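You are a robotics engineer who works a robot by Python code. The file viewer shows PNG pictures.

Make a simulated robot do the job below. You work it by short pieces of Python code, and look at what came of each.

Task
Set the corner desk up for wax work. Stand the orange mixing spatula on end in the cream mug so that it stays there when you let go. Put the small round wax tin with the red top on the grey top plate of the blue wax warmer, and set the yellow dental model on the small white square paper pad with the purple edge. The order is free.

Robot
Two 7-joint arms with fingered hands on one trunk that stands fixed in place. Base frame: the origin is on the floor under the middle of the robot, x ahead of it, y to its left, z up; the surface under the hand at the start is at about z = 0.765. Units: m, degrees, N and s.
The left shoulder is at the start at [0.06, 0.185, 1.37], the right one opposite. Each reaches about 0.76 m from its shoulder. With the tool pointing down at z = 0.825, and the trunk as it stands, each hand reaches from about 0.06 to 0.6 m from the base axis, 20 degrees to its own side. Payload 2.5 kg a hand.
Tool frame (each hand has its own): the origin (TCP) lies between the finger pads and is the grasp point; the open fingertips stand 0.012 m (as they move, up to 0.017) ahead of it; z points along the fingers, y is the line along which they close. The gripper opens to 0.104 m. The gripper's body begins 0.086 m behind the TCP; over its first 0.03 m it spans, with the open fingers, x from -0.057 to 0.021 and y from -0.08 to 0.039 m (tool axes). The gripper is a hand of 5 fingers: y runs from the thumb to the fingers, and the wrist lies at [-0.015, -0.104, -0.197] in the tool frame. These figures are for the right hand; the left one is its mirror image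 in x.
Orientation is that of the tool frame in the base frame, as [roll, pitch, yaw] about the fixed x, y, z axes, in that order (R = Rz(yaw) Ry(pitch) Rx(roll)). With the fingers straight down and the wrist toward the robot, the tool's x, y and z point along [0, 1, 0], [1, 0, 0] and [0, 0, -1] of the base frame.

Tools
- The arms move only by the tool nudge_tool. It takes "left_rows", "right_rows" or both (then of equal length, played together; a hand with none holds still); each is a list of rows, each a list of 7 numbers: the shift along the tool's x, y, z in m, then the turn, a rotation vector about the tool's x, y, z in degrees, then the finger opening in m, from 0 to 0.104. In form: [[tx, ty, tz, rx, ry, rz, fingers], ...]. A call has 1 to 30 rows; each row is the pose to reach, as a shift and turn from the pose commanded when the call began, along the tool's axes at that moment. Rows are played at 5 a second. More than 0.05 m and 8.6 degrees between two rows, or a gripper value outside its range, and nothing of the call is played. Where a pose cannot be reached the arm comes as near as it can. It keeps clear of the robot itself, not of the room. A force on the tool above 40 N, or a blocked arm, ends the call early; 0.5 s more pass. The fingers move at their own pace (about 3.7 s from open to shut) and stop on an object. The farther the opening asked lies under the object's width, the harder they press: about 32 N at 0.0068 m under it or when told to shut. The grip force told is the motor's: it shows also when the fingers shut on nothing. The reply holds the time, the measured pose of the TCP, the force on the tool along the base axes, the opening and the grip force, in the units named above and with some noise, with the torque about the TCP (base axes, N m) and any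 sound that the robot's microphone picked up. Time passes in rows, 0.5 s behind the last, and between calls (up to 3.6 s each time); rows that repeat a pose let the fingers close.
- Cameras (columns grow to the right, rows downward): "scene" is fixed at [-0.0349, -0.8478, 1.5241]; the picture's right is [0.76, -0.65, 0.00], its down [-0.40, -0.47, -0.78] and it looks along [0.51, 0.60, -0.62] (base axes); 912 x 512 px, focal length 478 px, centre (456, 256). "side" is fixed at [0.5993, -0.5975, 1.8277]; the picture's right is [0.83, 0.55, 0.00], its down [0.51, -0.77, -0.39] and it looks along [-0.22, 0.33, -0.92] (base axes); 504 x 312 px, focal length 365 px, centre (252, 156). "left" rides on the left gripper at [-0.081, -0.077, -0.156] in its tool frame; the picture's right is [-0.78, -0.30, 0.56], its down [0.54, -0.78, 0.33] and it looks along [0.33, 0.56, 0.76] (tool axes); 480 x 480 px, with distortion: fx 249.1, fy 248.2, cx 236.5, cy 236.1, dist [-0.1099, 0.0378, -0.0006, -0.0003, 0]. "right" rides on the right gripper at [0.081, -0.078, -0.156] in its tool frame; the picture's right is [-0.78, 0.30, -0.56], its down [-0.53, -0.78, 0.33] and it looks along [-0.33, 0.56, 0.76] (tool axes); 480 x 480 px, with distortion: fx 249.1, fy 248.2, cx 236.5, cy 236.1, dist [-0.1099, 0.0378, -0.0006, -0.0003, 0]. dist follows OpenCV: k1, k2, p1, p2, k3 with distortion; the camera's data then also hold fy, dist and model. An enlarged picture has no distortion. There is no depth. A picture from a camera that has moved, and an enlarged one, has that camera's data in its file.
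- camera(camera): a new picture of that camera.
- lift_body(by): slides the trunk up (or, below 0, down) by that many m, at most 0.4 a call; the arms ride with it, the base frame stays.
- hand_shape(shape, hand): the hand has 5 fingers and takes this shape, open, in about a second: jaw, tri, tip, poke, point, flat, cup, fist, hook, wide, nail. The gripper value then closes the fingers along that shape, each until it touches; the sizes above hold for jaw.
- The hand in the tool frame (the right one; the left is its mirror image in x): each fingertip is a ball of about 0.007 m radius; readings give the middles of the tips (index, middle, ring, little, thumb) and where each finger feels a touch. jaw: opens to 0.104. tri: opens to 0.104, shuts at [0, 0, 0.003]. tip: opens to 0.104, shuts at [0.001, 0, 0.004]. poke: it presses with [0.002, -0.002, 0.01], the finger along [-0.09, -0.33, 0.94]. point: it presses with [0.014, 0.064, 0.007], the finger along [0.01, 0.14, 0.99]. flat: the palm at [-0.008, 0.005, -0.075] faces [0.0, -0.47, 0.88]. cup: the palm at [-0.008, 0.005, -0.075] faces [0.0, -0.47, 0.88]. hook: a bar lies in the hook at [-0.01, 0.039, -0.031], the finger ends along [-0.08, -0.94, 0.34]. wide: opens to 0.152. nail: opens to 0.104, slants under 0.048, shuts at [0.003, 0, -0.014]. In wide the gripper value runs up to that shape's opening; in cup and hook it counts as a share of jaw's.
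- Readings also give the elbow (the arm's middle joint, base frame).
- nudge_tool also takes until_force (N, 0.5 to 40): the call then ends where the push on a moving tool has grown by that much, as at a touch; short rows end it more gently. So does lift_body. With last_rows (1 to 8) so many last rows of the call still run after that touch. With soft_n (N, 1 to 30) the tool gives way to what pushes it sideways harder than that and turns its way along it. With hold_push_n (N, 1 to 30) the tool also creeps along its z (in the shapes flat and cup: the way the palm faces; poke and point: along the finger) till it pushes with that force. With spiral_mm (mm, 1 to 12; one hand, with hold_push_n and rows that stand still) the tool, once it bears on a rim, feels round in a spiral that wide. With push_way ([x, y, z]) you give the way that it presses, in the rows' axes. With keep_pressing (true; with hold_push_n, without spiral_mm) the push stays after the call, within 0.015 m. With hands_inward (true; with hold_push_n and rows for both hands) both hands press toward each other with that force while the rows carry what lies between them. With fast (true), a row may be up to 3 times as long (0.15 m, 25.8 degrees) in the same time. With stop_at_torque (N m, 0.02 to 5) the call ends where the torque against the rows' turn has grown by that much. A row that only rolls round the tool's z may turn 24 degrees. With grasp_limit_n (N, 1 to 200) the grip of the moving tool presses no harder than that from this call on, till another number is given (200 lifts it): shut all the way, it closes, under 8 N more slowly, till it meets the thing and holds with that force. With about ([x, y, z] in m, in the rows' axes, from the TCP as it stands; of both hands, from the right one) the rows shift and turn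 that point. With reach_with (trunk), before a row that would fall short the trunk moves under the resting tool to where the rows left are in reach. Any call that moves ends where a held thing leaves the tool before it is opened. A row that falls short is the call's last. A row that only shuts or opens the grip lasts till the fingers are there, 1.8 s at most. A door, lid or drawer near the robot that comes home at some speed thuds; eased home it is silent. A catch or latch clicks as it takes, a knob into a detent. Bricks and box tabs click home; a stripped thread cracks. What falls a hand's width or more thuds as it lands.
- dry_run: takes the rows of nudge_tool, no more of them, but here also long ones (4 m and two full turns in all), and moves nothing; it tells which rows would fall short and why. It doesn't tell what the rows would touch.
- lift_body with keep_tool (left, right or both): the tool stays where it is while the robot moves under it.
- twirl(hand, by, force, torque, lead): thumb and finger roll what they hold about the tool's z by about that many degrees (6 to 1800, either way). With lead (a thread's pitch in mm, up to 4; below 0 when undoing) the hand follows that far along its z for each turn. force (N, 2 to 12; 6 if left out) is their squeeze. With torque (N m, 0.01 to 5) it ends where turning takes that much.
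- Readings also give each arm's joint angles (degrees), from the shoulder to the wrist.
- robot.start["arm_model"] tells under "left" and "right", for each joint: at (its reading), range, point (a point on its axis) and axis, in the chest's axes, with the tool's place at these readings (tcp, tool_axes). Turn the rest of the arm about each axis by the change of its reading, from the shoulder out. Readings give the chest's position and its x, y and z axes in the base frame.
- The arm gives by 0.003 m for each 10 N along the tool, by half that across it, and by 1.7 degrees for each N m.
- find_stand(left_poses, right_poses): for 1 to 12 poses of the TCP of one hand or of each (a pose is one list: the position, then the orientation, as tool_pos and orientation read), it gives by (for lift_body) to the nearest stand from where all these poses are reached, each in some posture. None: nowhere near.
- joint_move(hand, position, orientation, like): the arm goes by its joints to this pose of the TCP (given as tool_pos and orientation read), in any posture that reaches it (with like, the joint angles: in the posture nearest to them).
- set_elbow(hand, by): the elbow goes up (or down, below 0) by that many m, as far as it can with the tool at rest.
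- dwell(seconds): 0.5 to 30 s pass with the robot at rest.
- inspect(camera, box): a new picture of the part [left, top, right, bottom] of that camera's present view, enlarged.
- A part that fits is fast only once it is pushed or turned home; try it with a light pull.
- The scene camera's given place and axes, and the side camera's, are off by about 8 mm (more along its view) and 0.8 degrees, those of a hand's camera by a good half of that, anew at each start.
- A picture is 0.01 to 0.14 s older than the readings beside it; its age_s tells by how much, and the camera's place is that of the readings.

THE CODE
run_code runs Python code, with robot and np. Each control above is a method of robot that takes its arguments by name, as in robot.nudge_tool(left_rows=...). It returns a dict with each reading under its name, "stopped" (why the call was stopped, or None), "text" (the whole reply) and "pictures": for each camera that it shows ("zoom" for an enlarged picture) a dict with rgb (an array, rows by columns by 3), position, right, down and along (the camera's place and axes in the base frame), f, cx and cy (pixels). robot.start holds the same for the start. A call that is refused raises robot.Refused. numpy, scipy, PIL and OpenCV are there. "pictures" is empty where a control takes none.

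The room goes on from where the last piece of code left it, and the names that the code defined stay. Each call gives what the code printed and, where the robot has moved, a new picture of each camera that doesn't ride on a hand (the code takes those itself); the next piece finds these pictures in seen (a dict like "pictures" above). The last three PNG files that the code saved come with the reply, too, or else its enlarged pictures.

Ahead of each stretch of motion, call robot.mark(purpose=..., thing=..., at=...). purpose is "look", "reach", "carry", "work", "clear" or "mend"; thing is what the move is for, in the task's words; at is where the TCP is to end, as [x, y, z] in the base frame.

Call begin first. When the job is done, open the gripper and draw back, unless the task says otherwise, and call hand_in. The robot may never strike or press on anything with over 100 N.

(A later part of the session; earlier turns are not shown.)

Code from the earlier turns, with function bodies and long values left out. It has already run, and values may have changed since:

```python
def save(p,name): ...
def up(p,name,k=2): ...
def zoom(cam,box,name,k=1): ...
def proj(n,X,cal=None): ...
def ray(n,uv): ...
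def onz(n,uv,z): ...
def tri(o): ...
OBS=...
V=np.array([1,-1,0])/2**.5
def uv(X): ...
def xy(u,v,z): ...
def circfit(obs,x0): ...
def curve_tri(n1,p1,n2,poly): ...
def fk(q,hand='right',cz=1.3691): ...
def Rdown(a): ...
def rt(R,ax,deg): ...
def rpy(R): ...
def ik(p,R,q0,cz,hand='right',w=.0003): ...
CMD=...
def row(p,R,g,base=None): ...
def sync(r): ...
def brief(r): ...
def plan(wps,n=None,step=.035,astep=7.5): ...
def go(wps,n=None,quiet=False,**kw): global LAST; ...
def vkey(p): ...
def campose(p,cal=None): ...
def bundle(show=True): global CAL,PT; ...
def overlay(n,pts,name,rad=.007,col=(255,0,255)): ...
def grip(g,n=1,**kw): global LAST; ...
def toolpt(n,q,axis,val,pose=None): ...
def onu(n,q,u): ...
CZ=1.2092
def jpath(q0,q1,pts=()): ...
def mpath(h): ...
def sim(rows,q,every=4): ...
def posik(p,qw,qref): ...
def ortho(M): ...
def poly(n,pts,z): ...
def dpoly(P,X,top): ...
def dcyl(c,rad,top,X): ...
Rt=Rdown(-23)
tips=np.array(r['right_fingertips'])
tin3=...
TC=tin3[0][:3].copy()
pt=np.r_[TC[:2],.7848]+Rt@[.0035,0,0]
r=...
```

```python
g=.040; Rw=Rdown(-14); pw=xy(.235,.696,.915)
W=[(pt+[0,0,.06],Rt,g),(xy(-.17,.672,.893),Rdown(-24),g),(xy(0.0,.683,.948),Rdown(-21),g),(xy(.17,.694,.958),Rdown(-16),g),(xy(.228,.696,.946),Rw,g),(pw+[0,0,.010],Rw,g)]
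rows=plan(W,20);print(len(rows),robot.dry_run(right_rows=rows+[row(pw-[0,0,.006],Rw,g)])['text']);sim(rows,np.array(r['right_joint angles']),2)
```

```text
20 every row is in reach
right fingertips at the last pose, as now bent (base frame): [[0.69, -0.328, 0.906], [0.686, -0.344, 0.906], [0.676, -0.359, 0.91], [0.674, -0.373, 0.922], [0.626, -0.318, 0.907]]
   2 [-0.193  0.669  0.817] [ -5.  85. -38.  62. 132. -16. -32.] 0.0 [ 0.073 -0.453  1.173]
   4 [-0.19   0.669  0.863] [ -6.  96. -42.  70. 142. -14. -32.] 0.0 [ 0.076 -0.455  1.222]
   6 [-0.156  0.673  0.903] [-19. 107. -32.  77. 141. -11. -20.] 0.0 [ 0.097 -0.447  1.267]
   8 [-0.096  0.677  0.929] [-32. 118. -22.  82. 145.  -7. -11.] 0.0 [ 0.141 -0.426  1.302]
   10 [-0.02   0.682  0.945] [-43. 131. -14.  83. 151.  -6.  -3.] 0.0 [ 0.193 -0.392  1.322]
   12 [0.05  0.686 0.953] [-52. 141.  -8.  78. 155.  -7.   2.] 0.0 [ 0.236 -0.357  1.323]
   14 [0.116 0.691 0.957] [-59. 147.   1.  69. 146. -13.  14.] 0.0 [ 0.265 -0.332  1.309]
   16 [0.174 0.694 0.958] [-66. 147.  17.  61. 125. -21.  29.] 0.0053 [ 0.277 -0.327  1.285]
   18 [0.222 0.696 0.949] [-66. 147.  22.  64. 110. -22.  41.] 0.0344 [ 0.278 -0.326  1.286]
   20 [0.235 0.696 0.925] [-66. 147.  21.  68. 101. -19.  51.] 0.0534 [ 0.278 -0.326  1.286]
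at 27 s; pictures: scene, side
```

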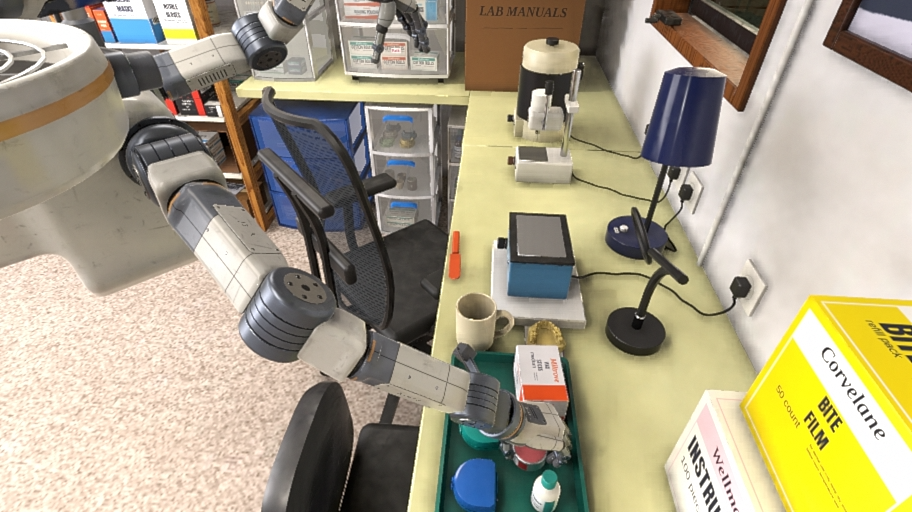

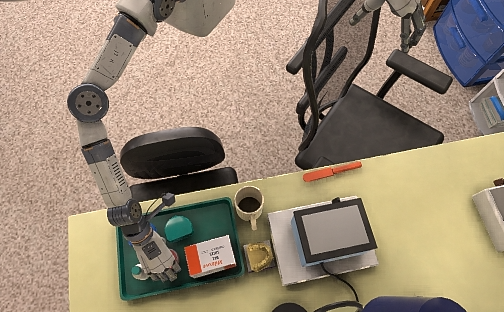

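```python
def tpath(h1,h2,h3):
    return [(pt+[0,0,.022],Rt,g),(pt+[0,0,.065]+.004*V,Rdown(h1),g),(xy(-.165,.68,.893),Rdown(h2),g),(xy(0.0,.688,.94),Rdown(h3),g),(xy(.16,.694,.952),Rdown(-21),g),(xy(.228,.696,.944),Rdown(-14.5),g),(pw+[0,0,.010],Rw,g)]
for hs in [(-30,-38,-34),(-36,-46,-38),(-40,-52,-40)]:
    print(hs)
    for n in (18,22,29):
        rows=plan(tpath(*hs),n);print(len(rows),robot.dry_run(right_rows=rows+[row(pw-[0,0,.006],Rw,g)])['text'].split('\n')[0])
    sim(rows,np.array(r['right_joint angles']),4)
```

```text
(-30, -38, -34)
18 every row is in reach
22 every row is in reach
29 every row is in reach
   4 [-0.194  0.671  0.832] [ -5.  89. -40.  66. 126. -13. -18.] 0.0 [ 0.074 -0.455  1.192]
   8 [-0.164  0.68   0.894] [-38. 116. -27.  79. 117.  -1.  30.] 0.0 [ 0.143 -0.431  1.286]
   12 [-0.084  0.686  0.925] [-46. 134. -24.  84. 126.   1.  38.] 0.0 [ 0.203 -0.386  1.321]
   16 [0.016 0.689 0.942] [-53. 147. -17.  82. 131.  -3.  43.] 0.0 [ 0.249 -0.338  1.328]
   20 [0.109 0.692 0.95 ] [-59. 147.   2.  71. 120. -15.  46.] 0.0 [ 0.265 -0.332  1.307]
   24 [0.189 0.695 0.951] [-66. 147.  19.  63. 113. -22.  43.] 0.0164 [ 0.278 -0.327  1.285]
   28 [0.233 0.696 0.936] [-66. 147.  22.  67. 104. -20.  48.] 0.0466 [ 0.278 -0.326  1.286]
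   29 [0.235 0.696 0.925] [-66. 147.  21.  68. 101. -19.  51.] 0.0534 [ 0.278 -0.326  1.286]
(-36, -46, -38)
18 every row is in reach
22 every row is in reach
29 every row is in reach
   4 [-0.194  0.67   0.827] [ -3.  88. -41.  65. 122. -13. -16.] 0.0 [ 0.074 -0.454  1.187]
   8 [-0.173  0.678  0.886] [ -2.  98. -37.  80.  67. -25.  59.] 0.0 [ 0.077 -0.454  1.233]
   12 [-0.095  0.686  0.922] [  9.  86. -24.  85.  57. -50.  55.] 0.0 [ 0.082 -0.454  1.186]
   16 [0.009 0.688 0.941] [ 34.  66. -28.  82.  44. -68.  45.] 0.0 [ 0.141 -0.428  1.12 ]
   20 [0.104 0.692 0.95 ] [ 49.  51. -34.  72.  39. -70.  34.] 0.0 [ 0.206 -0.388  1.105]
   24 [0.186 0.695 0.951] [ 60.  37. -38.  55.  38. -66.  23.] 0.0 [ 0.261 -0.339  1.113]
   28 [0.232 0.696 0.936] [ 67.  27. -40.  38.  38. -59.  16.] 0.0 [ 0.292 -0.298  1.126]
   29 [0.235 0.696 0.925] [ 67.  26. -40.  35.  38. -56.  15.] 0.0 [ 0.294 -0.293  1.125]
(-40, -52, -40)
19 every row is in reach
22 every row is in reach
29 every row is in reach
   4 [-0.194  0.669  0.824] [ -3.  88. -41.  65. 123. -13. -17.] 0.0 [ 0.074 -0.454  1.184]
   8 [-0.184  0.676  0.872] [ -0.  96. -40.  79.  64. -24.  63.] 0.0 [ 0.075 -0.455  1.224]
   12 [-0.109  0.685  0.918] [ 10.  88. -27.  85.  55. -50.  62.] 0.0 [ 0.081 -0.454  1.192]
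   16 [-0.001  0.688  0.94 ] [ 33.  68. -29.  83.  44. -68.  49.] 0.0 [ 0.136 -0.431  1.126]
   20 [0.098 0.692 0.95 ] [ 49.  52. -35.  73.  40. -70.  36.] 0.0 [ 0.202 -0.392  1.108]
   24 [0.183 0.695 0.951] [ 60.  38. -39.  56.  39. -66.  24.] 0.0 [ 0.259 -0.343  1.114]
   28 [0.232 0.696 0.937] [ 67.  28. -41.  38.  39. -59.  16.] 0.0 [ 0.291 -0.299  1.127]
   29 [0.235 0.696 0.925] [ 67.  26. -41.  35.  39. -56.  15.] 0.0 [ 0.293 -0.294  1.126]
at 27 s; pictures: scene, side
```

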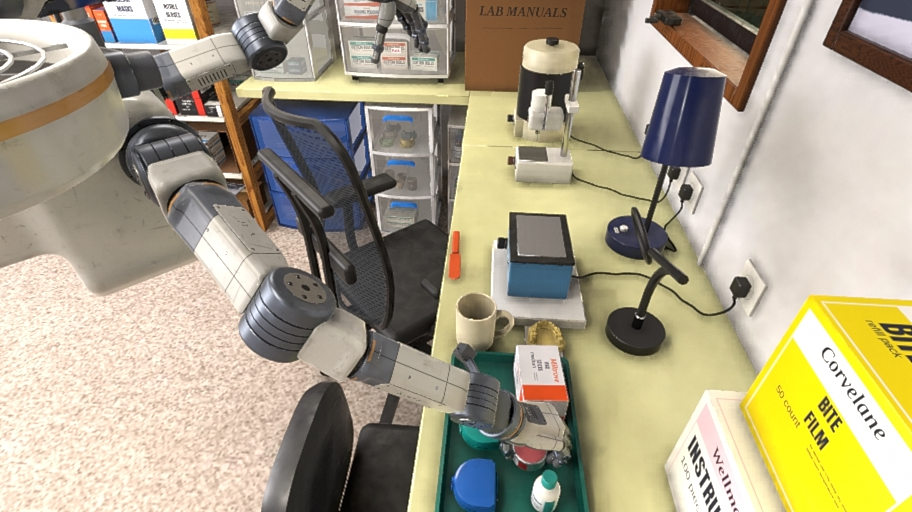

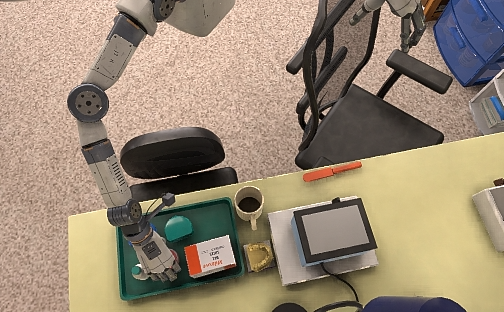

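```python
robot.mark(purpose='carry',thing='small round wax tin with the red top',at=[float(a) for a in pw])
r=go(tpath(-37,-48,-39),n=22)
zoom('right',[130,140,370,380],'r11',2);zoom('scene',[470,170,620,300],'s11',1)
```

```text
time: 31.9
left_elbow: [0.3235, 0.1477, 1.2623]
right_tool_pos: [0.6576, -0.3275, 0.9266]
right_orientation: [180.0, -0.3, 76.0]
right_wrist_force: [-0.4, -0.2, -0.9]
right_ft_torque: [-0.05, 0.01, 0.0]
right_width: 0.0463
right_gripper_force: 9.2
right_shape: jaw
right_fingertips: [[0.0064, 0.0305, 0.0039], [-0.0108, 0.0315, 0.0048], [-0.0278, 0.0246, 0.0005], [-0.042, 0.0258, -0.0126], [0.0013, -0.034, 0.0024]]
right_touch: [[0.0047, 0.025, 0.0042], [-0.0104, 0.0266, 0.0042], -, -, [0.0005, -0.029, 0.002]]
right_joint angles: [65.7, 26.5, -38.6, 36.3, 36.9, -57.1, 14.7]
right_elbow: [0.2939, -0.2945, 1.1214]
right joints allow a turn about the tool's z of: [30.0, -20.0]
chest position: [-0.0003, 0.0002, 1.2091]
uv [0.2334 0.6966 0.9266] stopped None
r11 1.89 times; it has an f, cx and cy of its own (960, 960, 3) 939.6 423.4 380.0 None None
s11 3.94 times; it has an f, cx and cy of its own (512, 912, 3) 1880.9 105.5 338.7 None None
at 32 s; pictures: scene, side, r11.png, s11.png
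```

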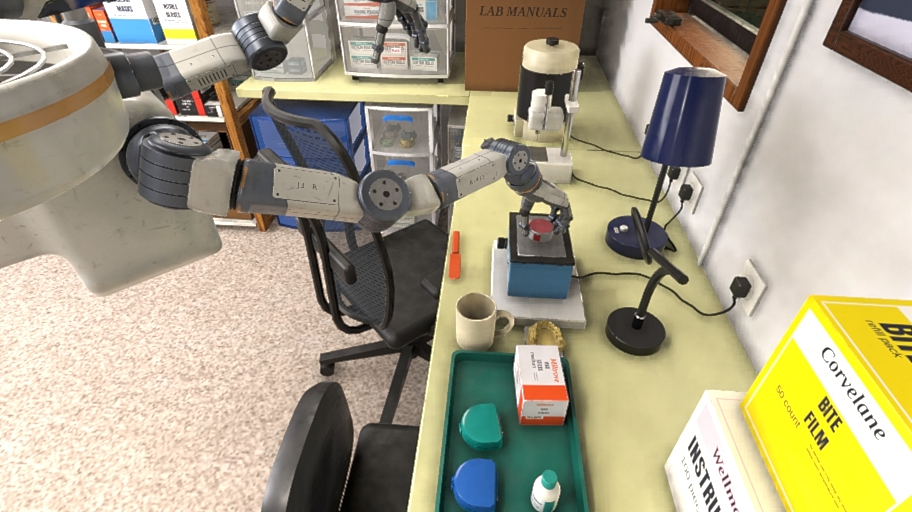

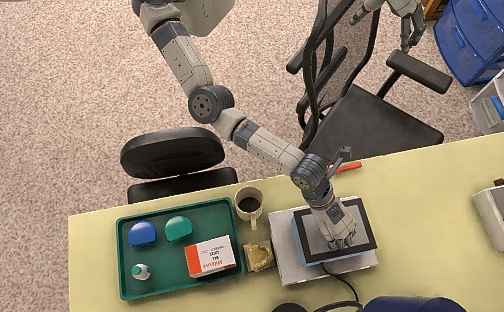

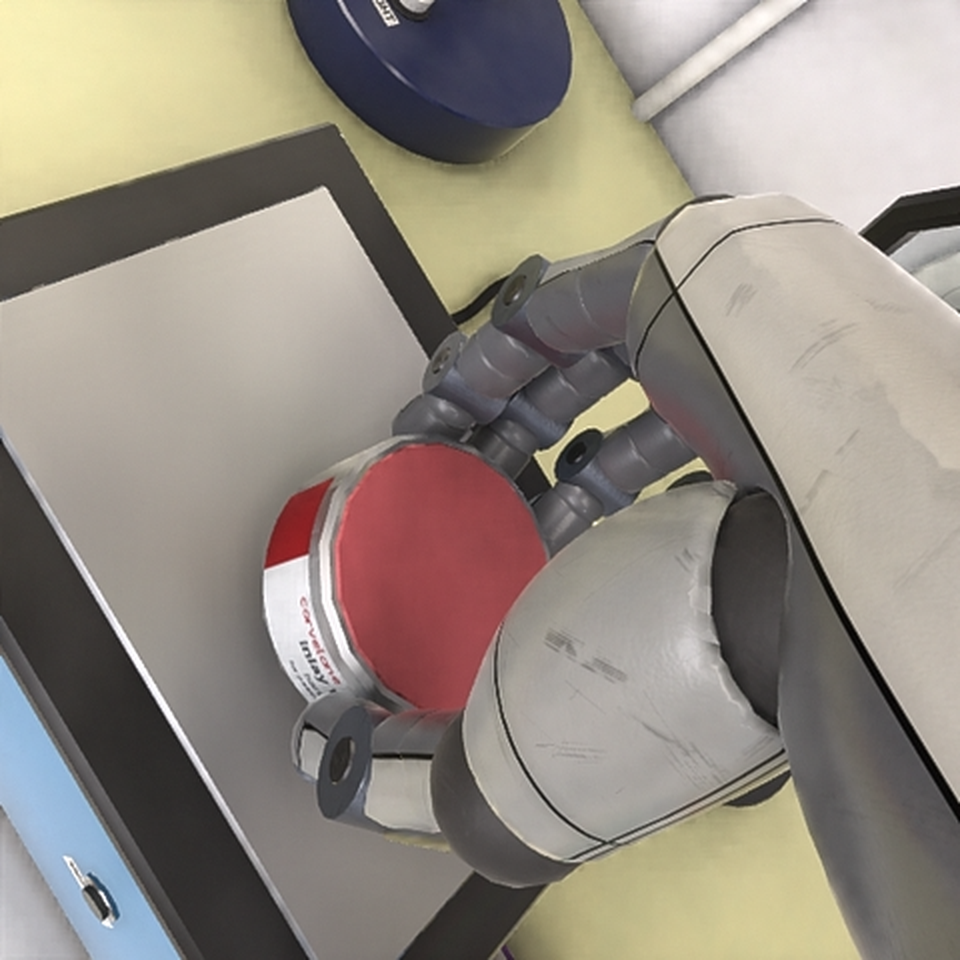

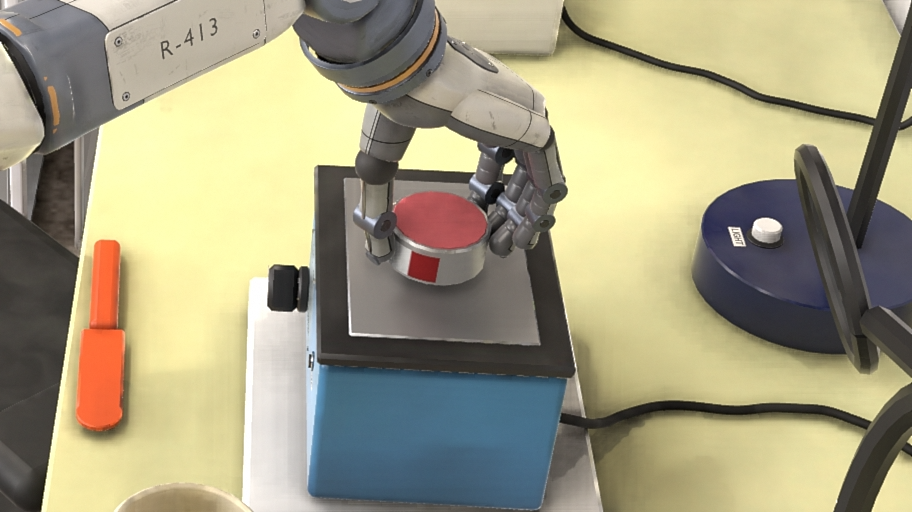

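```python
pe=xy(.237,.698,.910)
p_before=CMD['p'].copy()
r=go([(pe,Rw,g)],n=5,until_force=3)
if r['stopped']:
    t=(p_before[2]-r['right_tool_pos'][2]+.001)/(p_before[2]-pe[2]); CMD['p']=p_before+(pe-p_before)*min(t,1); CMD['R']=Rw
OBS['B']['r11']=(325,186); OBS['sp1']['s11']=(84,329); OBS['sp2']['s11']=(124,330)
bundle(False)
print([uv(PT[k]) for k in ('sp1','sp2','A','B')])
print('spat tip',uv(tri(dict(rs=(595,850),ls=(870,527),ss=(452,382),dw=(567,160)))))
print('spat end',uv(tri(dict(rs=(358,141),ls=(95,377),ss=(465,97),dw=(974,62)))))
for n,pts in dict(rs=[(320,160),(405,158),(403,492),(541,498),(507,810),(645,800)],ls=[(105,350),(100,408),(447,401),(432,494),(810,466),(800,575)],ss=[(445,105),(484,105),(425,238),(492,238),(418,360),(487,360)],dw=[(965,45),(975,82),(765,87),(781,137)]).items():
    print(n,[uv(onz(n,p,.772))[:2] for p in pts])
print('edge',[uv(onz('dw',p,.765)) for p in [(570,108),(1130,0)]],[uv(onz('rs',p,.765)) for p in [(222,0),(480,950)]])
zoom('scene',[425,220,485,290],'s12',2);zoom('left',[360,255,435,305],'l12',2)
```

```text
time: 33.6
left_elbow: [0.3235, 0.1477, 1.2623]
right_tool_pos: [0.6604, -0.3254, 0.9135]
right_orientation: [179.9, -0.2, 75.9]
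right_wrist_force: [-0.2, 0.1, 0.6]
right_ft_torque: [-0.02, -0.03, 0.0]
right_width: 0.0463
right_gripper_force: 8.9
right_shape: jaw
right_fingertips: [[0.0064, 0.0305, 0.0039], [-0.0108, 0.0315, 0.0048], [-0.0278, 0.0246, 0.0005], [-0.042, 0.0258, -0.0126], [0.0013, -0.034, 0.0024]]
right_touch: [[0.0054, 0.0244, 0.004], [-0.0099, 0.0262, 0.0051], -, -, [-0.0005, -0.0284, 0.003]]
right_joint angles: [67.0, 24.1, -38.5, 30.2, 36.8, -53.7, 12.7]
right_elbow: [0.2972, -0.2832, 1.1248]
right joints allow a turn about the tool's z of: [30.0, -10.0]
chest position: [-0.0004, 0.0003, 1.2091]
stopped in row 5 (right hand): the force on the tool changed by as much as was asked; the commanded pose now lies on the row's line, as far along as the tool got
uv [0.2369 0.6971 0.9135] stopped stopped in row 5 (right hand): the force on the tool changed by as much as was asked; the commanded pose now lies on the row's line, as far along as the tool got
scene [0.0046 0.003  0.01  ] [-0.0424  0.2617 -0.1484]
side [-0.0034 -0.0007  0.0076] [-0.0846  0.2337 -0.0209]
right [ 0.0044 -0.0033  0.0047] [-0.0839 -0.5246 -0.0464]
left [ 0.0016 -0.0008  0.0029] [ 0.1661  0.2836 -0.0765]
view [ 0.0012  0.0002 -0.0006] [ 0.1834 -0.0022 -0.0935]
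view [-0.0008  0.0003 -0.0007] [-0.0345 -0.0392 -0.0525]
view [ 0.0006 -0.001   0.0003] [-0.0846 -0.0767  0.0976]
view [-0.0004  0.0001  0.0006] [-0.0412 -0.0125  0.0307]
view [0.0002 0.0003 0.001 ] [-0.0832 -0.0149  0.0173]
view [-0.0001  0.     -0.0003] [ 0.0004 -0.0134 -0.0179]
view [ 0.0001 -0.0005 -0.0001] [0.0348 0.0029 0.0044]
cost 66.35050117746668
[array([0.3221, 0.4953, 0.7755]), array([0.3231, 0.5206, 0.7761]), array([0.3203, 0.6505, 0.9007]), array([0.3201, 0.7492, 0.9011])]
spat tip [0.2282 0.5127 0.7765]
spat end [0.416  0.503  0.7784]
rs [array([0.4158, 0.4953]), array([0.4213, 0.513 ]), array([0.3236, 0.4945]), array([0.326 , 0.5221]), array([0.241 , 0.4984]), array([0.2444, 0.5264])]
ls [array([0.4163, 0.512 ]), array([0.4129, 0.4939]), array([0.3241, 0.5212]), array([0.3219, 0.4944]), array([0.2429, 0.5264]), array([0.24  , 0.4984])]
ss [array([0.4188, 0.4938]), array([0.4202, 0.511 ]), array([0.3229, 0.4933]), array([0.3253, 0.5212]), array([0.2448, 0.4975]), array([0.2471, 0.5247])]
dw [array([0.4172, 0.4936]), array([0.416 , 0.5115]), array([0.3238, 0.495 ]), array([0.324 , 0.5191])]
edge [array([0.2379, 0.4849, 0.765 ]), array([0.5004, 0.4852, 0.765 ])] [array([0.4664, 0.485 , 0.765 ]), array([0.2103, 0.4876, 0.765 ])]
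s12 7.31 times; it has an f, cx and cy of its own (1024, 1824, 3) 6986.2 926.6 526.6 None None
l12 5.61 times; it has an f, cx and cy of its own (960, 960, 3) 2796.0 -1424.6 -45.8 None None
at 34 s; pictures: scene, side, s12.png, l12.png
```

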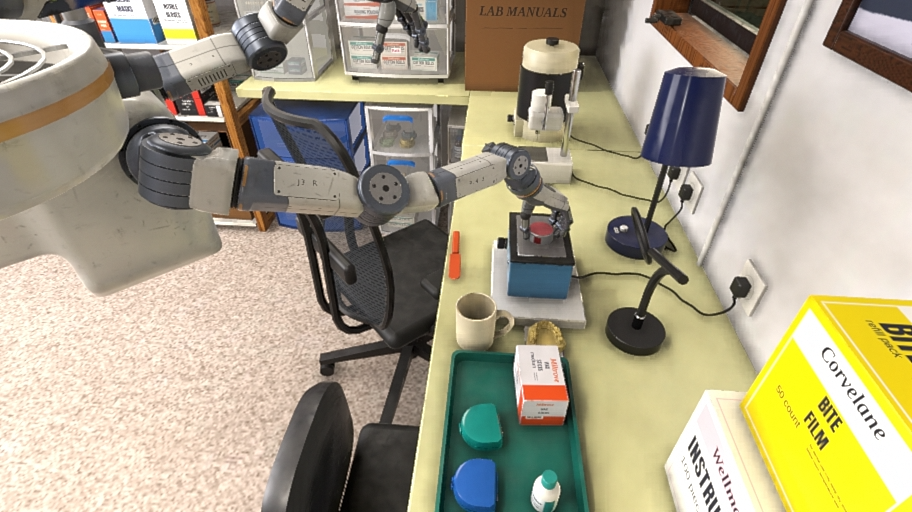

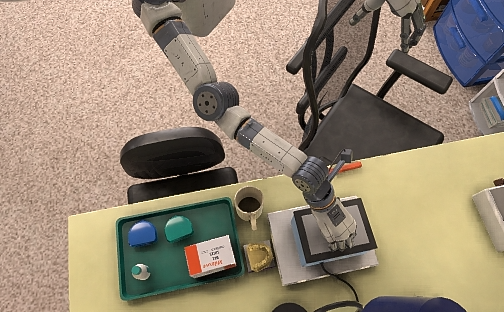

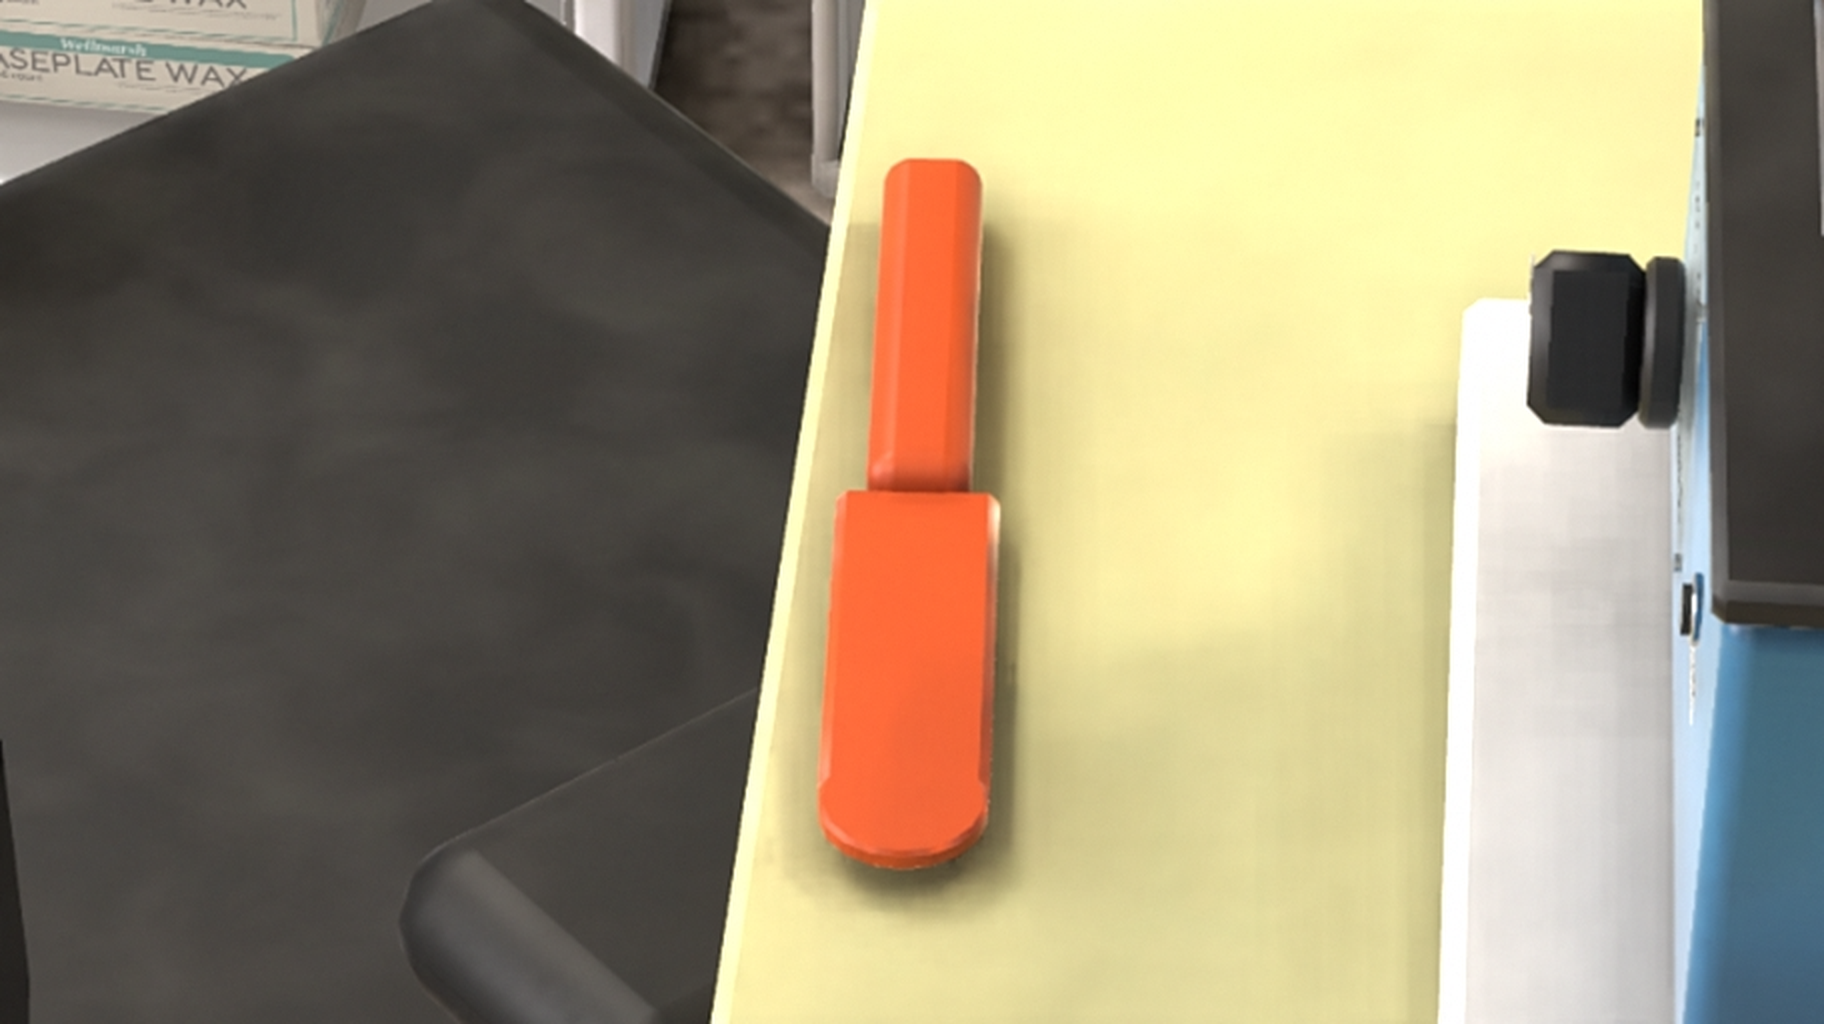

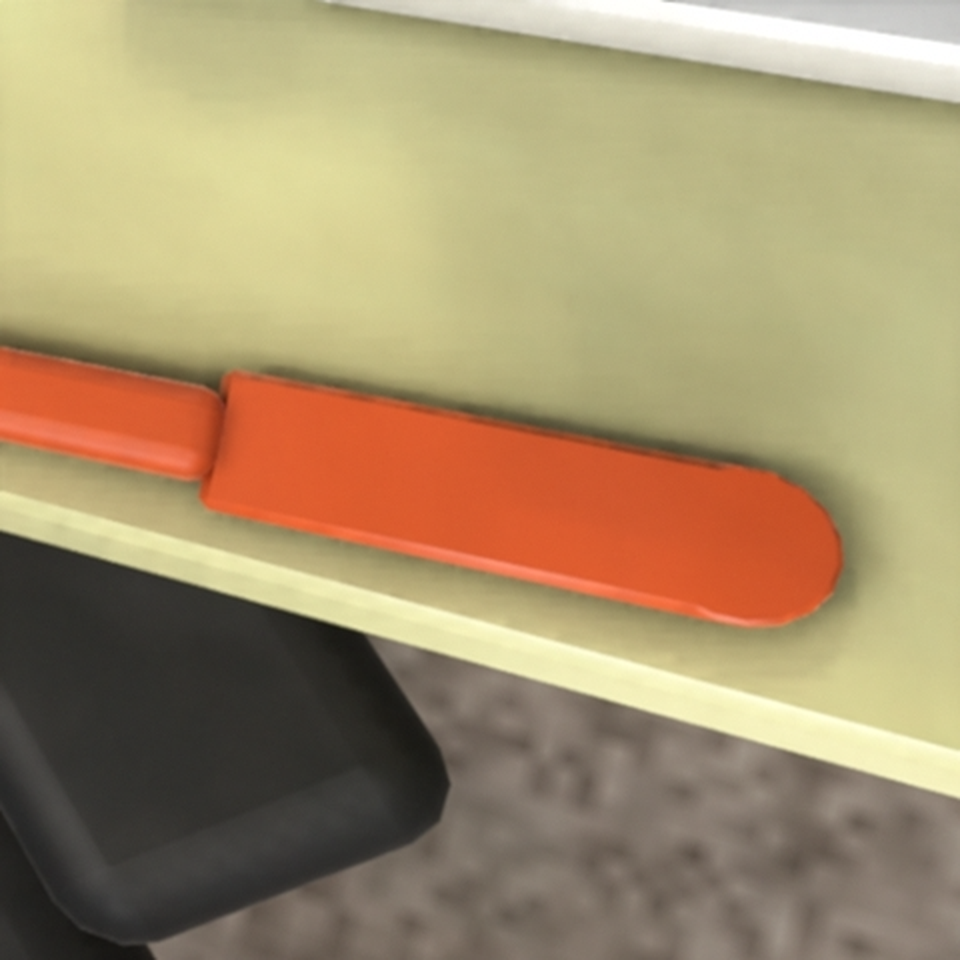

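```python
mug=circfit(dict(z0=[(238,362),(377,366),(305,317),(310,414)],rm=[(305,57),(497,230),(350,380),(160,195)],dm=[(885,51),(753,178),(1013,178),(885,303)],r3=[(430,21),(575,160),(364,90)]),[.47,-.36,.86,.04]);print('mug',mug,uv(mug[0][:3]))
MUG=mug[0][:3].copy()
print('inner rim',[np.linalg.norm((onz('dm',q,MUG[2])-MUG)[:2]).round(4) for q in [(765,178),(1001,178),(885,291)]])
for z in (.768,.772,.776,.78,.785): print('floor',z,[np.linalg.norm((onz(n,q,z)-MUG)[:2]).round(4) for n,q in [('dm',(885,150)),('dm',(800,195)),('dm',(970,195)),('rm',(220,202)),('rm',(356,320))]])
Rs=Rdown(-42.1); ps=xy(.283,.510,.776)
WS=[(CMD['p']+[0,0,.022],Rw,.068),(xy(.24,.672,.952),Rdown(-17),.066),(xy(.258,.56,.94),Rdown(-32),.052),(xy(.276,.516,.885),Rdown(-41),.044),(ps+[0,0,.028],Rs,.044)]
rows=plan(WS,15);print(len(rows),robot.dry_run(right_rows=rows+[row(ps-[0,0,.004],Rs,.044)])['text'].split('\n')[0]);qs=sim(rows+[row(ps,Rs,.044)],np.array(r['right_joint angles']),2)
CH=np.array([[.463,-.005,.71],[.438,-.008,.85],[.404,-.017,.98],[.385,-.011,1.05],[.37,.03,1.09],[.355,.1,1.11],[.334,.005,.936]])
def chairdist(q):
    P=fk(q,'right',CZ)[2]; L=np.array([P[3]+(P[5]-P[3])*t for t in np.linspace(0,1,12)]); return np.linalg.norm(L[:,None]-CH[None],axis=2).min()
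print('chair',chairdist(qs))
L=.136
def spath(h,th=79,g=.012):
    Rm=rt(Rdown(h),'y',-th); far=-Rdown(h)[:,0]
    def at(tipr,z,R): return np.r_[MUG[:2],z]+far*tipr-R[:,0]*L
    def Rk(a,b): return rt(Rdown(-42.1+(h+42.1)*a),'y',-th*b)
    return [(ps+[0,0,.04],Rs,g),(xy(.255,.515,.90),Rk(.12,.2),g),(xy(.17,.545,.985),Rk(.5,.62),g),(at(-.03,.895,Rk(.93,.97)),Rk(.93,.97),g),(at(.002,.875,Rm),Rm,g)],at(.006,.772,Rm),Rm
keep=dict(CMD)
for h in (-20,-5,10):
    CMD.update(p=ps,R=Rs,g=.012); Wm,pm,Rm=spath(h); rows=plan(Wm+[(pm,Rm,.012)],22); print(h,len(rows)); sim(rows,qs,3)
CMD.update(keep)
```

```text
mug (array([ 0.4388, -0.3672,  0.862 ,  0.0395]), np.float64(0.0009362891911294385)) [0.0507 0.5699 0.862 ]
inner rim [np.float64(0.0356), np.float64(0.0362), np.float64(0.0359)]
floor 0.768 [np.float64(0.036), np.float64(0.0344), np.float64(0.0355), np.float64(0.0364), np.float64(0.0359)]
floor 0.772 [np.float64(0.0348), np.float64(0.0336), np.float64(0.0348), np.float64(0.035), np.float64(0.0345)]
floor 0.776 [np.float64(0.0336), np.float64(0.0329), np.float64(0.0341), np.float64(0.0335), np.float64(0.0331)]
floor 0.78 [np.float64(0.0324), np.float64(0.0322), np.float64(0.0334), np.float64(0.0322), np.float64(0.0317)]
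floor 0.785 [np.float64(0.0309), np.float64(0.0313), np.float64(0.0326), np.float64(0.0305), np.float64(0.0301)]
15 every row is in reach
   2 [0.237 0.697 0.938] [ 68.  26. -39.  36.  36. -59.  15.] 0.0 [ 0.295 -0.292  1.129]
   4 [0.242 0.658 0.952] [ 61.  30. -39.  57.  31. -70.  31.] 0.0 [ 0.278 -0.309  1.107]
   6 [0.249 0.605 0.948] [ 55.  30. -40.  73.  24. -81.  48.] 0.0 [ 0.265 -0.31   1.085]
   8 [0.26  0.554 0.938] [ 52.  26. -43.  82.  17. -91.  62.] 0.0 [ 0.264 -0.293  1.067]
   10 [0.274 0.519 0.895] [ 48.  20. -46.  79.   9. -94.  73.] 0.0 [ 0.261 -0.264  1.047]
   12 [0.28  0.512 0.852] [ 46.  17. -48.  73.   6. -88.  77.] 0.0 [ 0.256 -0.251  1.035]
   14 [0.283 0.51  0.817] [ 44.  15. -50.  67.   4. -83.  79.] 0.0 [ 0.253 -0.241  1.028]
   16 [0.283 0.51  0.776] [ 43.  12. -51.  58.   2. -75.  82.] 0.0 [ 0.25  -0.228  1.021]
chair 0.10780790199796918
-20 22
   3 [0.283 0.51  0.824] [ 44.  15. -50.  68.   5. -84.  79.] 0.0 [ 0.254 -0.242  1.029]
   6 [0.258 0.514 0.895] [  53.   15.  -52.   71.    7. -102.   67.] 0.0 [ 0.279 -0.242  1.061]
   9 [0.215 0.529 0.951] [  61.   17.  -58.   70.    8. -114.   52.] 0.0 [ 0.296 -0.246  1.091]
   12 [0.151 0.549 0.995] [  86.   26. -103.   78.   41. -115.   58.] 0.0 [ 0.311 -0.286  1.189]
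   15 [0.062 0.566 1.026] [ 102.   32. -132.   98.   46. -115.   60.] 0.0 [ 0.294 -0.316  1.245]
   18 [0.023 0.583 0.983] [  97.   35. -139.   98.   39. -111.   63.] 0.0 [ 0.289 -0.33   1.22 ]
   21 [0.022 0.583 0.922] [  86.   31. -139.   88.   37. -107.   68.] 0.0 [ 0.297 -0.313  1.178]
   22 [0.022 0.583 0.906] [  83.   30. -139.   85.   37. -106.   69.] 0.0 [ 0.298 -0.307  1.165]
-5 22
   3 [0.282 0.51  0.826] [ 44.  15. -50.  68.   5. -84.  79.] 0.0 [ 0.254 -0.242  1.03 ]
   6 [0.256 0.515 0.898] [  53.   16.  -52.   72.    8. -102.   65.] 0.0 [ 0.279 -0.245  1.062]
   9 [0.213 0.53  0.954] [  60.   19.  -59.   75.    8. -114.   49.] 0.0 [ 0.292 -0.258  1.089]
   12 [0.15  0.549 0.996] [  82.   31.  -97.   88.   31. -115.   52.] 0.0 [ 0.298 -0.308  1.174]
   15 [0.064 0.565 1.026] [  99.   42. -127.  111.   29. -115.   53.] 0.0 [ 0.272 -0.352  1.23 ]
   18 [0.028 0.589 0.985] [  95.   46. -136.  110.   18. -109.   56.] 0.0 [ 0.258 -0.369  1.212]
   21 [0.026 0.59  0.923] [  84.   41. -137.  100.   16. -106.   63.] 0.0 [ 0.271 -0.351  1.173]
   22 [0.026 0.59  0.906] [  81.   39. -136.   96.   16. -105.   64.] 0.0 [ 0.273 -0.345  1.161]
10 23
   3 [0.282 0.51  0.826] [ 44.  15. -50.  68.   5. -84.  79.] 0.0 [ 0.254 -0.242  1.03 ]
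   6 [0.256 0.515 0.897] [  53.   17.  -52.   74.    8. -101.   64.] 0.0 [ 0.277 -0.248  1.06 ]
   9 [0.217 0.528 0.95 ] [  59.   21.  -59.   79.    9. -111.   48.] 0.0 [ 0.287 -0.265  1.085]
   12 [0.161 0.547 0.99 ] [  68.   33.  -77.   93.   14. -115.   39.] 0.0 [ 0.281 -0.316  1.124]
   15 [0.082 0.56  1.022] [  77.   52.  -99.  117.    8. -114.   35.] 0.0 [ 0.238 -0.384  1.166]
   18 [0.034 0.593 1.004] [  76.   66. -110.  122.  -10.  -99.   33.] 0.0 [ 0.182 -0.423  1.171]
   21 [0.032 0.596 0.942] [  68.   60. -113.  112.  -14.  -98.   42.] 0.0 [ 0.196 -0.41   1.145]
   23 [0.032 0.596 0.906] [  63.   56. -114.  105.  -15.  -97.   47.] 0.0 [ 0.205 -0.398  1.127]
at 34 s; pictures: scene, side
```

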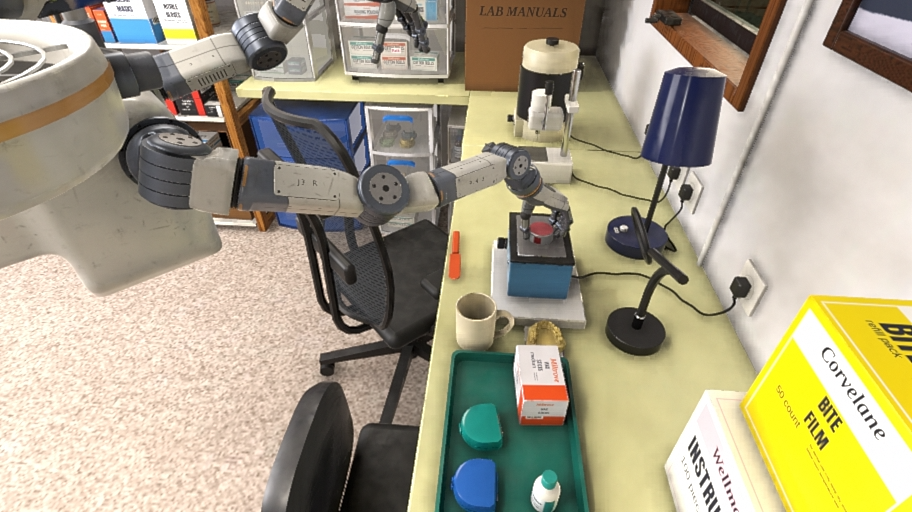

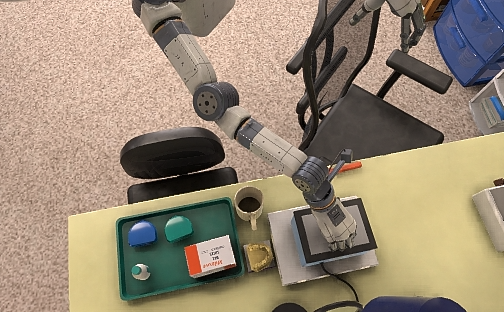

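```python
robot.mark(purpose='clear',thing='small round wax tin with the red top',at=[float(a) for a in CMD['p']])
r=grip(.068,1)
robot.mark(purpose='reach',thing='orange mixing spatula',at=[float(a) for a in ps])
r=go(WS,n=16)
zoom('right',[90,140,330,380],'r13',2);zoom('scene',[410,185,590,300],'s13',2)
```

```text
time: 34.8
left_elbow: [0.3235, 0.1477, 1.2623]
right_tool_pos: [0.6615, -0.3263, 0.9138]
right_orientation: [180.0, -0.2, 75.9]
right_wrist_force: [0.2, -0.4, 0.1]
right_mean force: [0.07, -0.04, 0.34]
right_ft_torque: [-0.01, 0.03, 0.03]
right_width: 0.0682
right_gripper_force: 0.0
right_shape: jaw
right_fingertips: [[0.006, 0.0415, 0.0044], [-0.0109, 0.0425, 0.0038], [-0.0281, 0.0411, 0.0006], [-0.0421, 0.0419, -0.0114], [-0.0002, -0.0421, 0.0038]]
right_joint angles: [66.8, 24.2, -38.5, 30.3, 36.9, -53.7, 12.7]
right_elbow: [0.2973, -0.2861, 1.1242]
right joints allow a turn about the tool's z of: [30.0, -10.0]
chest position: [-0.0003, 0.0003, 1.2091]
uv [0.237  0.6985 0.9138] stopped None
time: 38.5
left_elbow: [0.3235, 0.1477, 1.2623]
right_tool_pos: [0.5617, -0.1596, 0.8042]
right_orientation: [-180.0, 0.2, 48.0]
right_wrist_force: [-0.1, 0.5, -0.5]
right_ft_torque: [0.01, -0.02, 0.01]
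right_width: 0.0434
right_gripper_force: 0.0
right_shape: jaw
right_fingertips: [[0.0057, 0.0284, 0.0044], [-0.0115, 0.0295, 0.0034], [-0.0283, 0.0296, 0.0009], [-0.042, 0.0316, -0.0134], [0.0, -0.0292, 0.0031]]
right_joint angles: [43.6, 14.2, -50.0, 64.4, 3.6, -80.6, 79.9]
right_elbow: [0.2523, -0.2364, 1.0255]
right joints allow a turn about the tool's z of: [30.0, -110.0]
chest position: [-0.0002, -0.0001, 1.2083]
uv [0.2843 0.51   0.8042] stopped None
r13 1.88 times; it has an f, cx and cy of its own (960, 960, 3) 936.4 588.6 380.0 None None
s13 4.45 times; it has an f, cx and cy of its own (1024, 1824, 3) 4252.4 520.2 632.2 None None
at 38 s; pictures: scene, side, r13.png, s13.png
```

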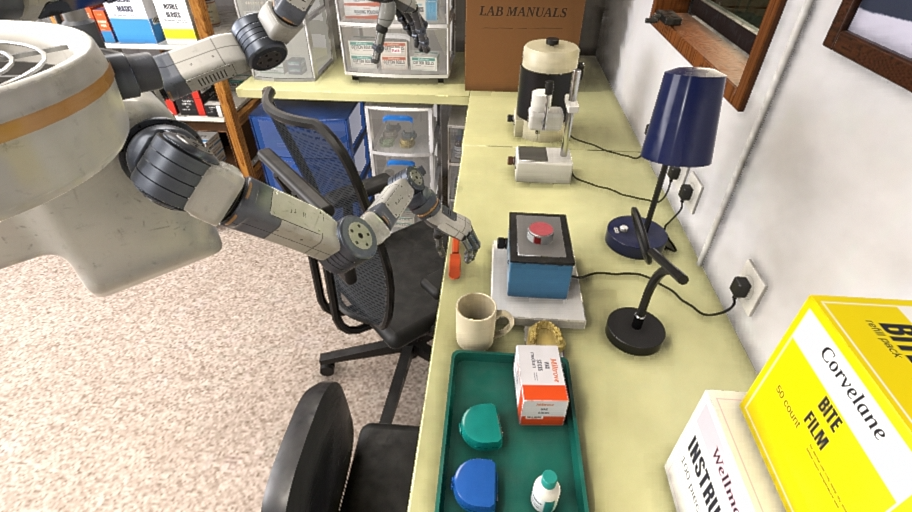

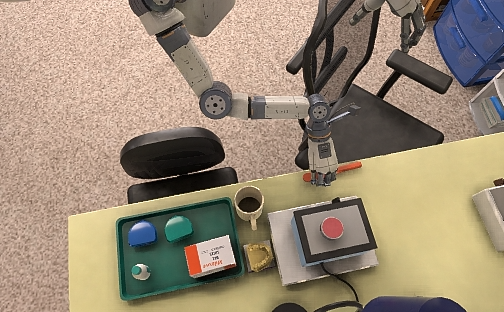

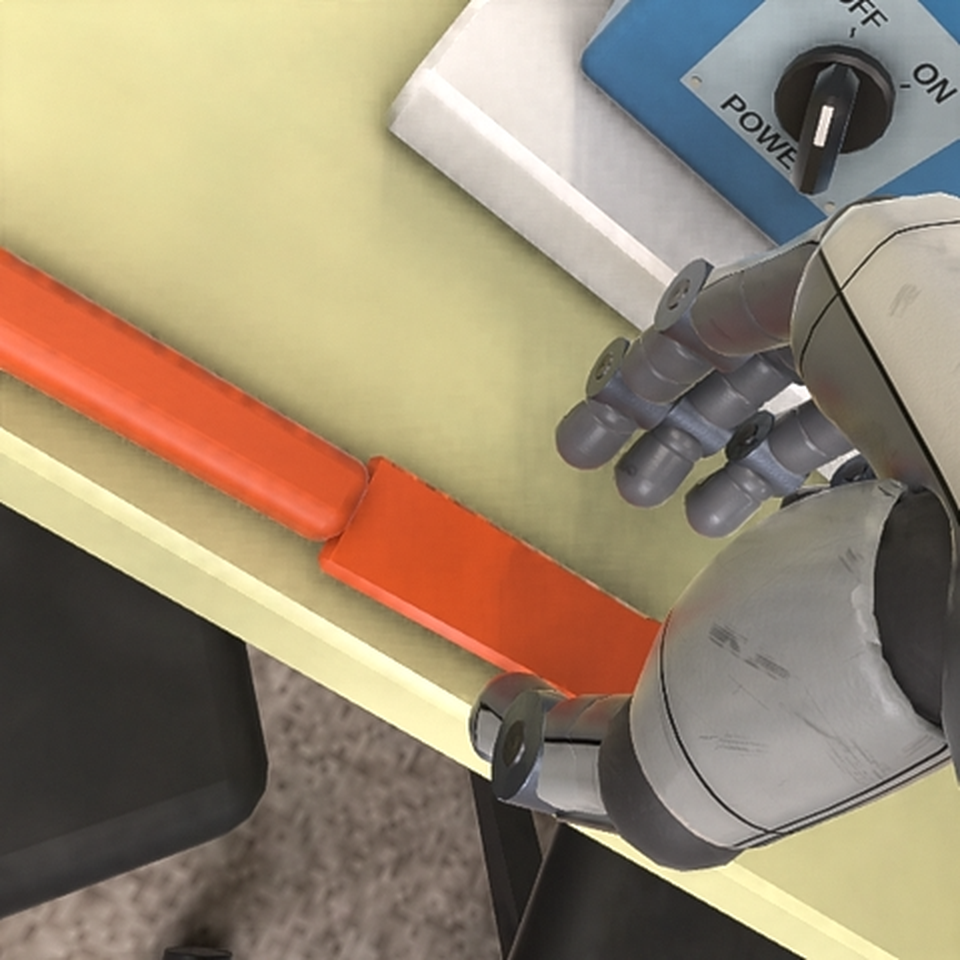

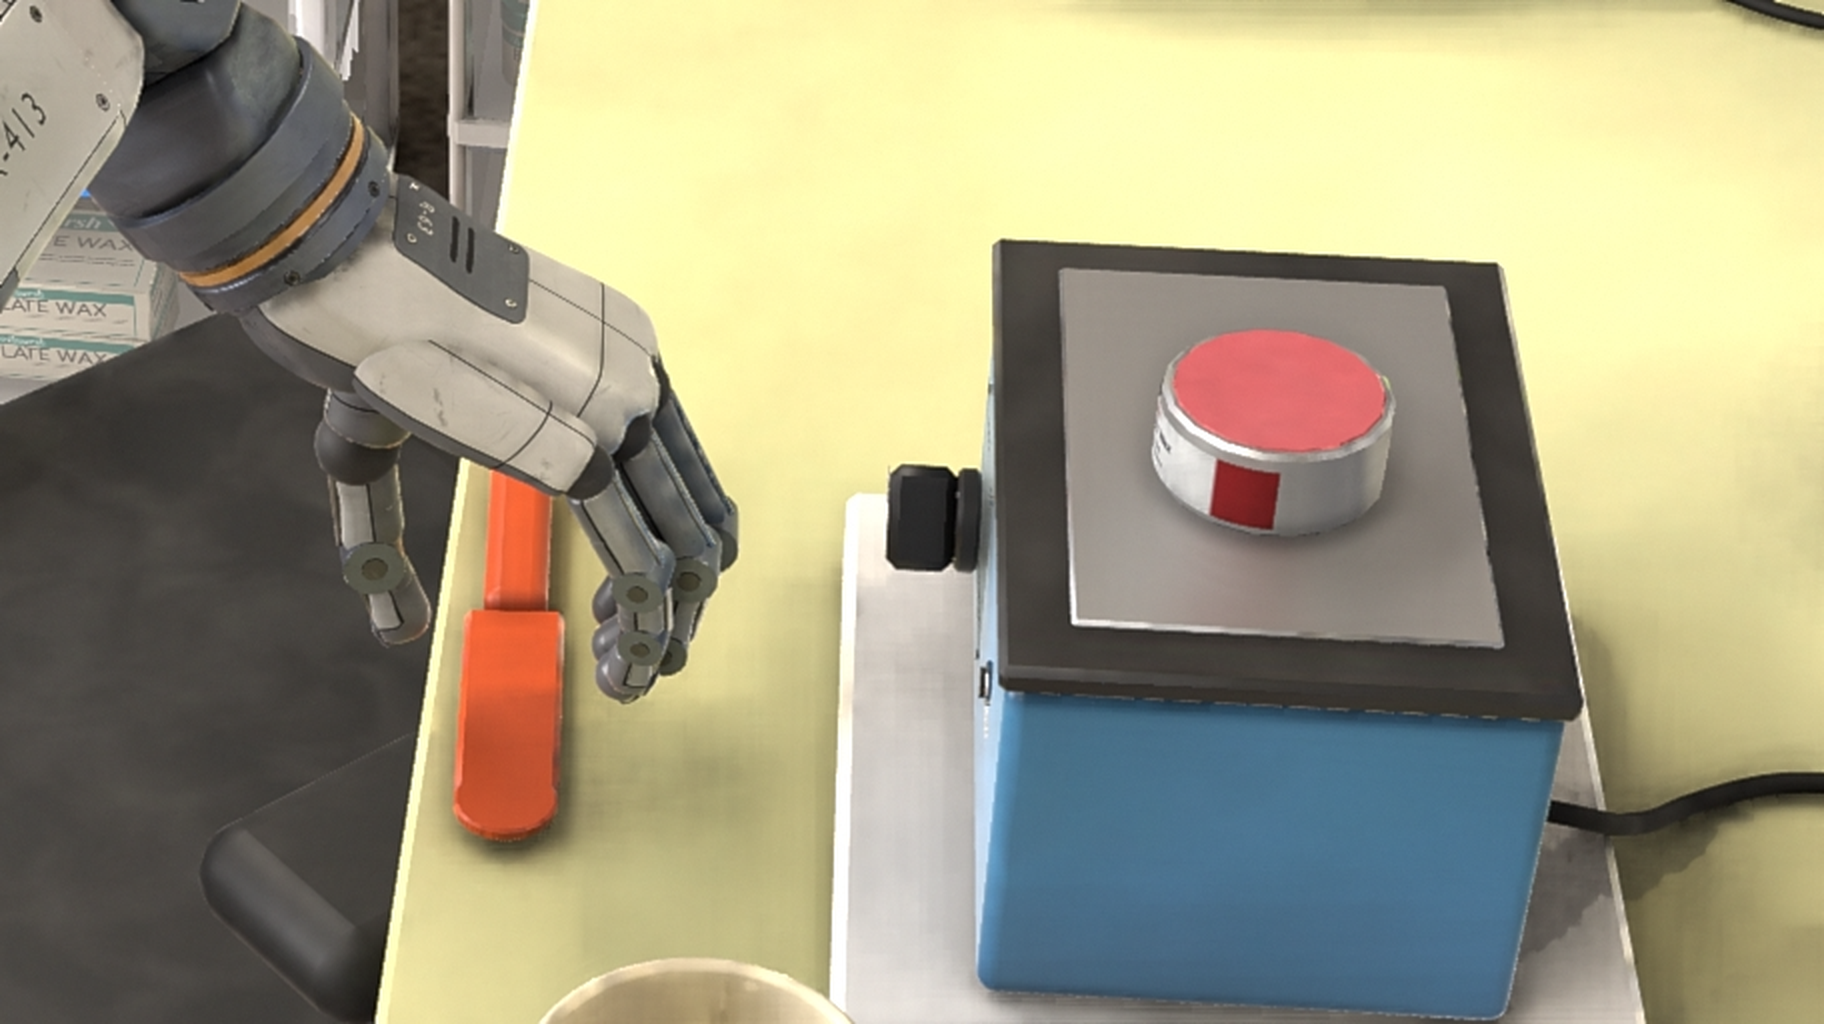

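```python
a=tri(dict(r13=(326,548),s13=(467,612)));b=tri(dict(r13=(375,458),s13=(560,614)))
print(uv(a),uv(b))
for z in (.773,.775):
    print(z,[ (Rs.T@(onz('r13',q,z)-ps)).round(4) for q in [(385,459),(650,620),(321,567),(505,671)]])
print('table',uv(onz('r13',(390,128),.765)),uv(onz('r13',(600,297),.765)),'edge',uv(onz('r13',(240,570),.765)),uv(onz('r13',(240,592),.762)),uv(onz('s13',(425,760),.765)))
```

```text
[0.3237 0.496  0.7751] [0.3248 0.5204 0.7744]
0.773 [array([0.039 , 0.0148, 0.003 ]), array([-0.0374,  0.0143,  0.003 ]), array([ 0.0405, -0.0125,  0.003 ]), array([-0.0056, -0.0134,  0.003 ])]
0.775 [array([0.0394, 0.0138, 0.001 ]), array([-0.0361,  0.0134,  0.001 ]), array([ 0.0409, -0.0132,  0.001 ]), array([-0.0047, -0.014 ,  0.001 ])]
table [0.364  0.6054 0.765 ] [0.2914 0.6049 0.765 ] edge [0.335  0.4891 0.765 ] [0.3322 0.4862 0.762 ] [0.2686 0.487  0.765 ]
at 38 s; pictures: none, as the robot has not moved
```

```python
p_before=CMD['p'].copy(); pe=ps-[0,0,.002]
r=go([(pe,Rs,.038)],n=7,until_force=2.5)
if r['stopped']:
    CMD['p']=np.r_[ps[:2],r['right_tool_pos'][2]]; CMD['R']=Rs
zoom('right',[140,170,310,340],'r14',2)
```

```text
time: 40.7
left_elbow: [0.3235, 0.1477, 1.2623]
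right_tool_pos: [0.5615, -0.1611, 0.7771]
right_orientation: [-180.0, 0.0, 47.9]
right_wrist_force: [-0.9, 0.4, 1.4]
right_ft_torque: [-0.02, -0.05, -0.01]
right_width: 0.0377
right_gripper_force: 0.0
right_shape: jaw
right_fingertips: [[0.0066, 0.0264, 0.0044], [-0.0102, 0.0258, 0.004], [-0.0277, 0.0273, 0.0012], [-0.0421, 0.0284, -0.0125], [-0.0001, -0.0264, 0.0031]]
right_touch: [[0.0106, 0.0265, 0.0118], [-0.0055, 0.0242, 0.0119], -, -, -]
right_joint angles: [42.5, 12.4, -50.5, 58.4, 1.9, -75.3, 81.4]
right_elbow: [0.2524, -0.2295, 1.0215]
right joints allow a turn about the tool's z of: [30.0, -100.0]
chest position: [-0.0003, -0.0001, 1.2083]
stopped in row 7 (right hand): the force on the tool changed by as much as was asked; the commanded pose now lies on the row's line, as far along as the tool got
uv [0.2831 0.511  0.7771] stopped stopped in row 7 (right hand): the force on the tool changed by as much as was asked; the commanded pose now lies on the row's line, as far along as the tool got
r14 2.73 times; it has an f, cx and cy of its own (960, 960, 3) 1360.4 545.8 370.2 None None
at 41 s; pictures: scene, side, r14.png
```

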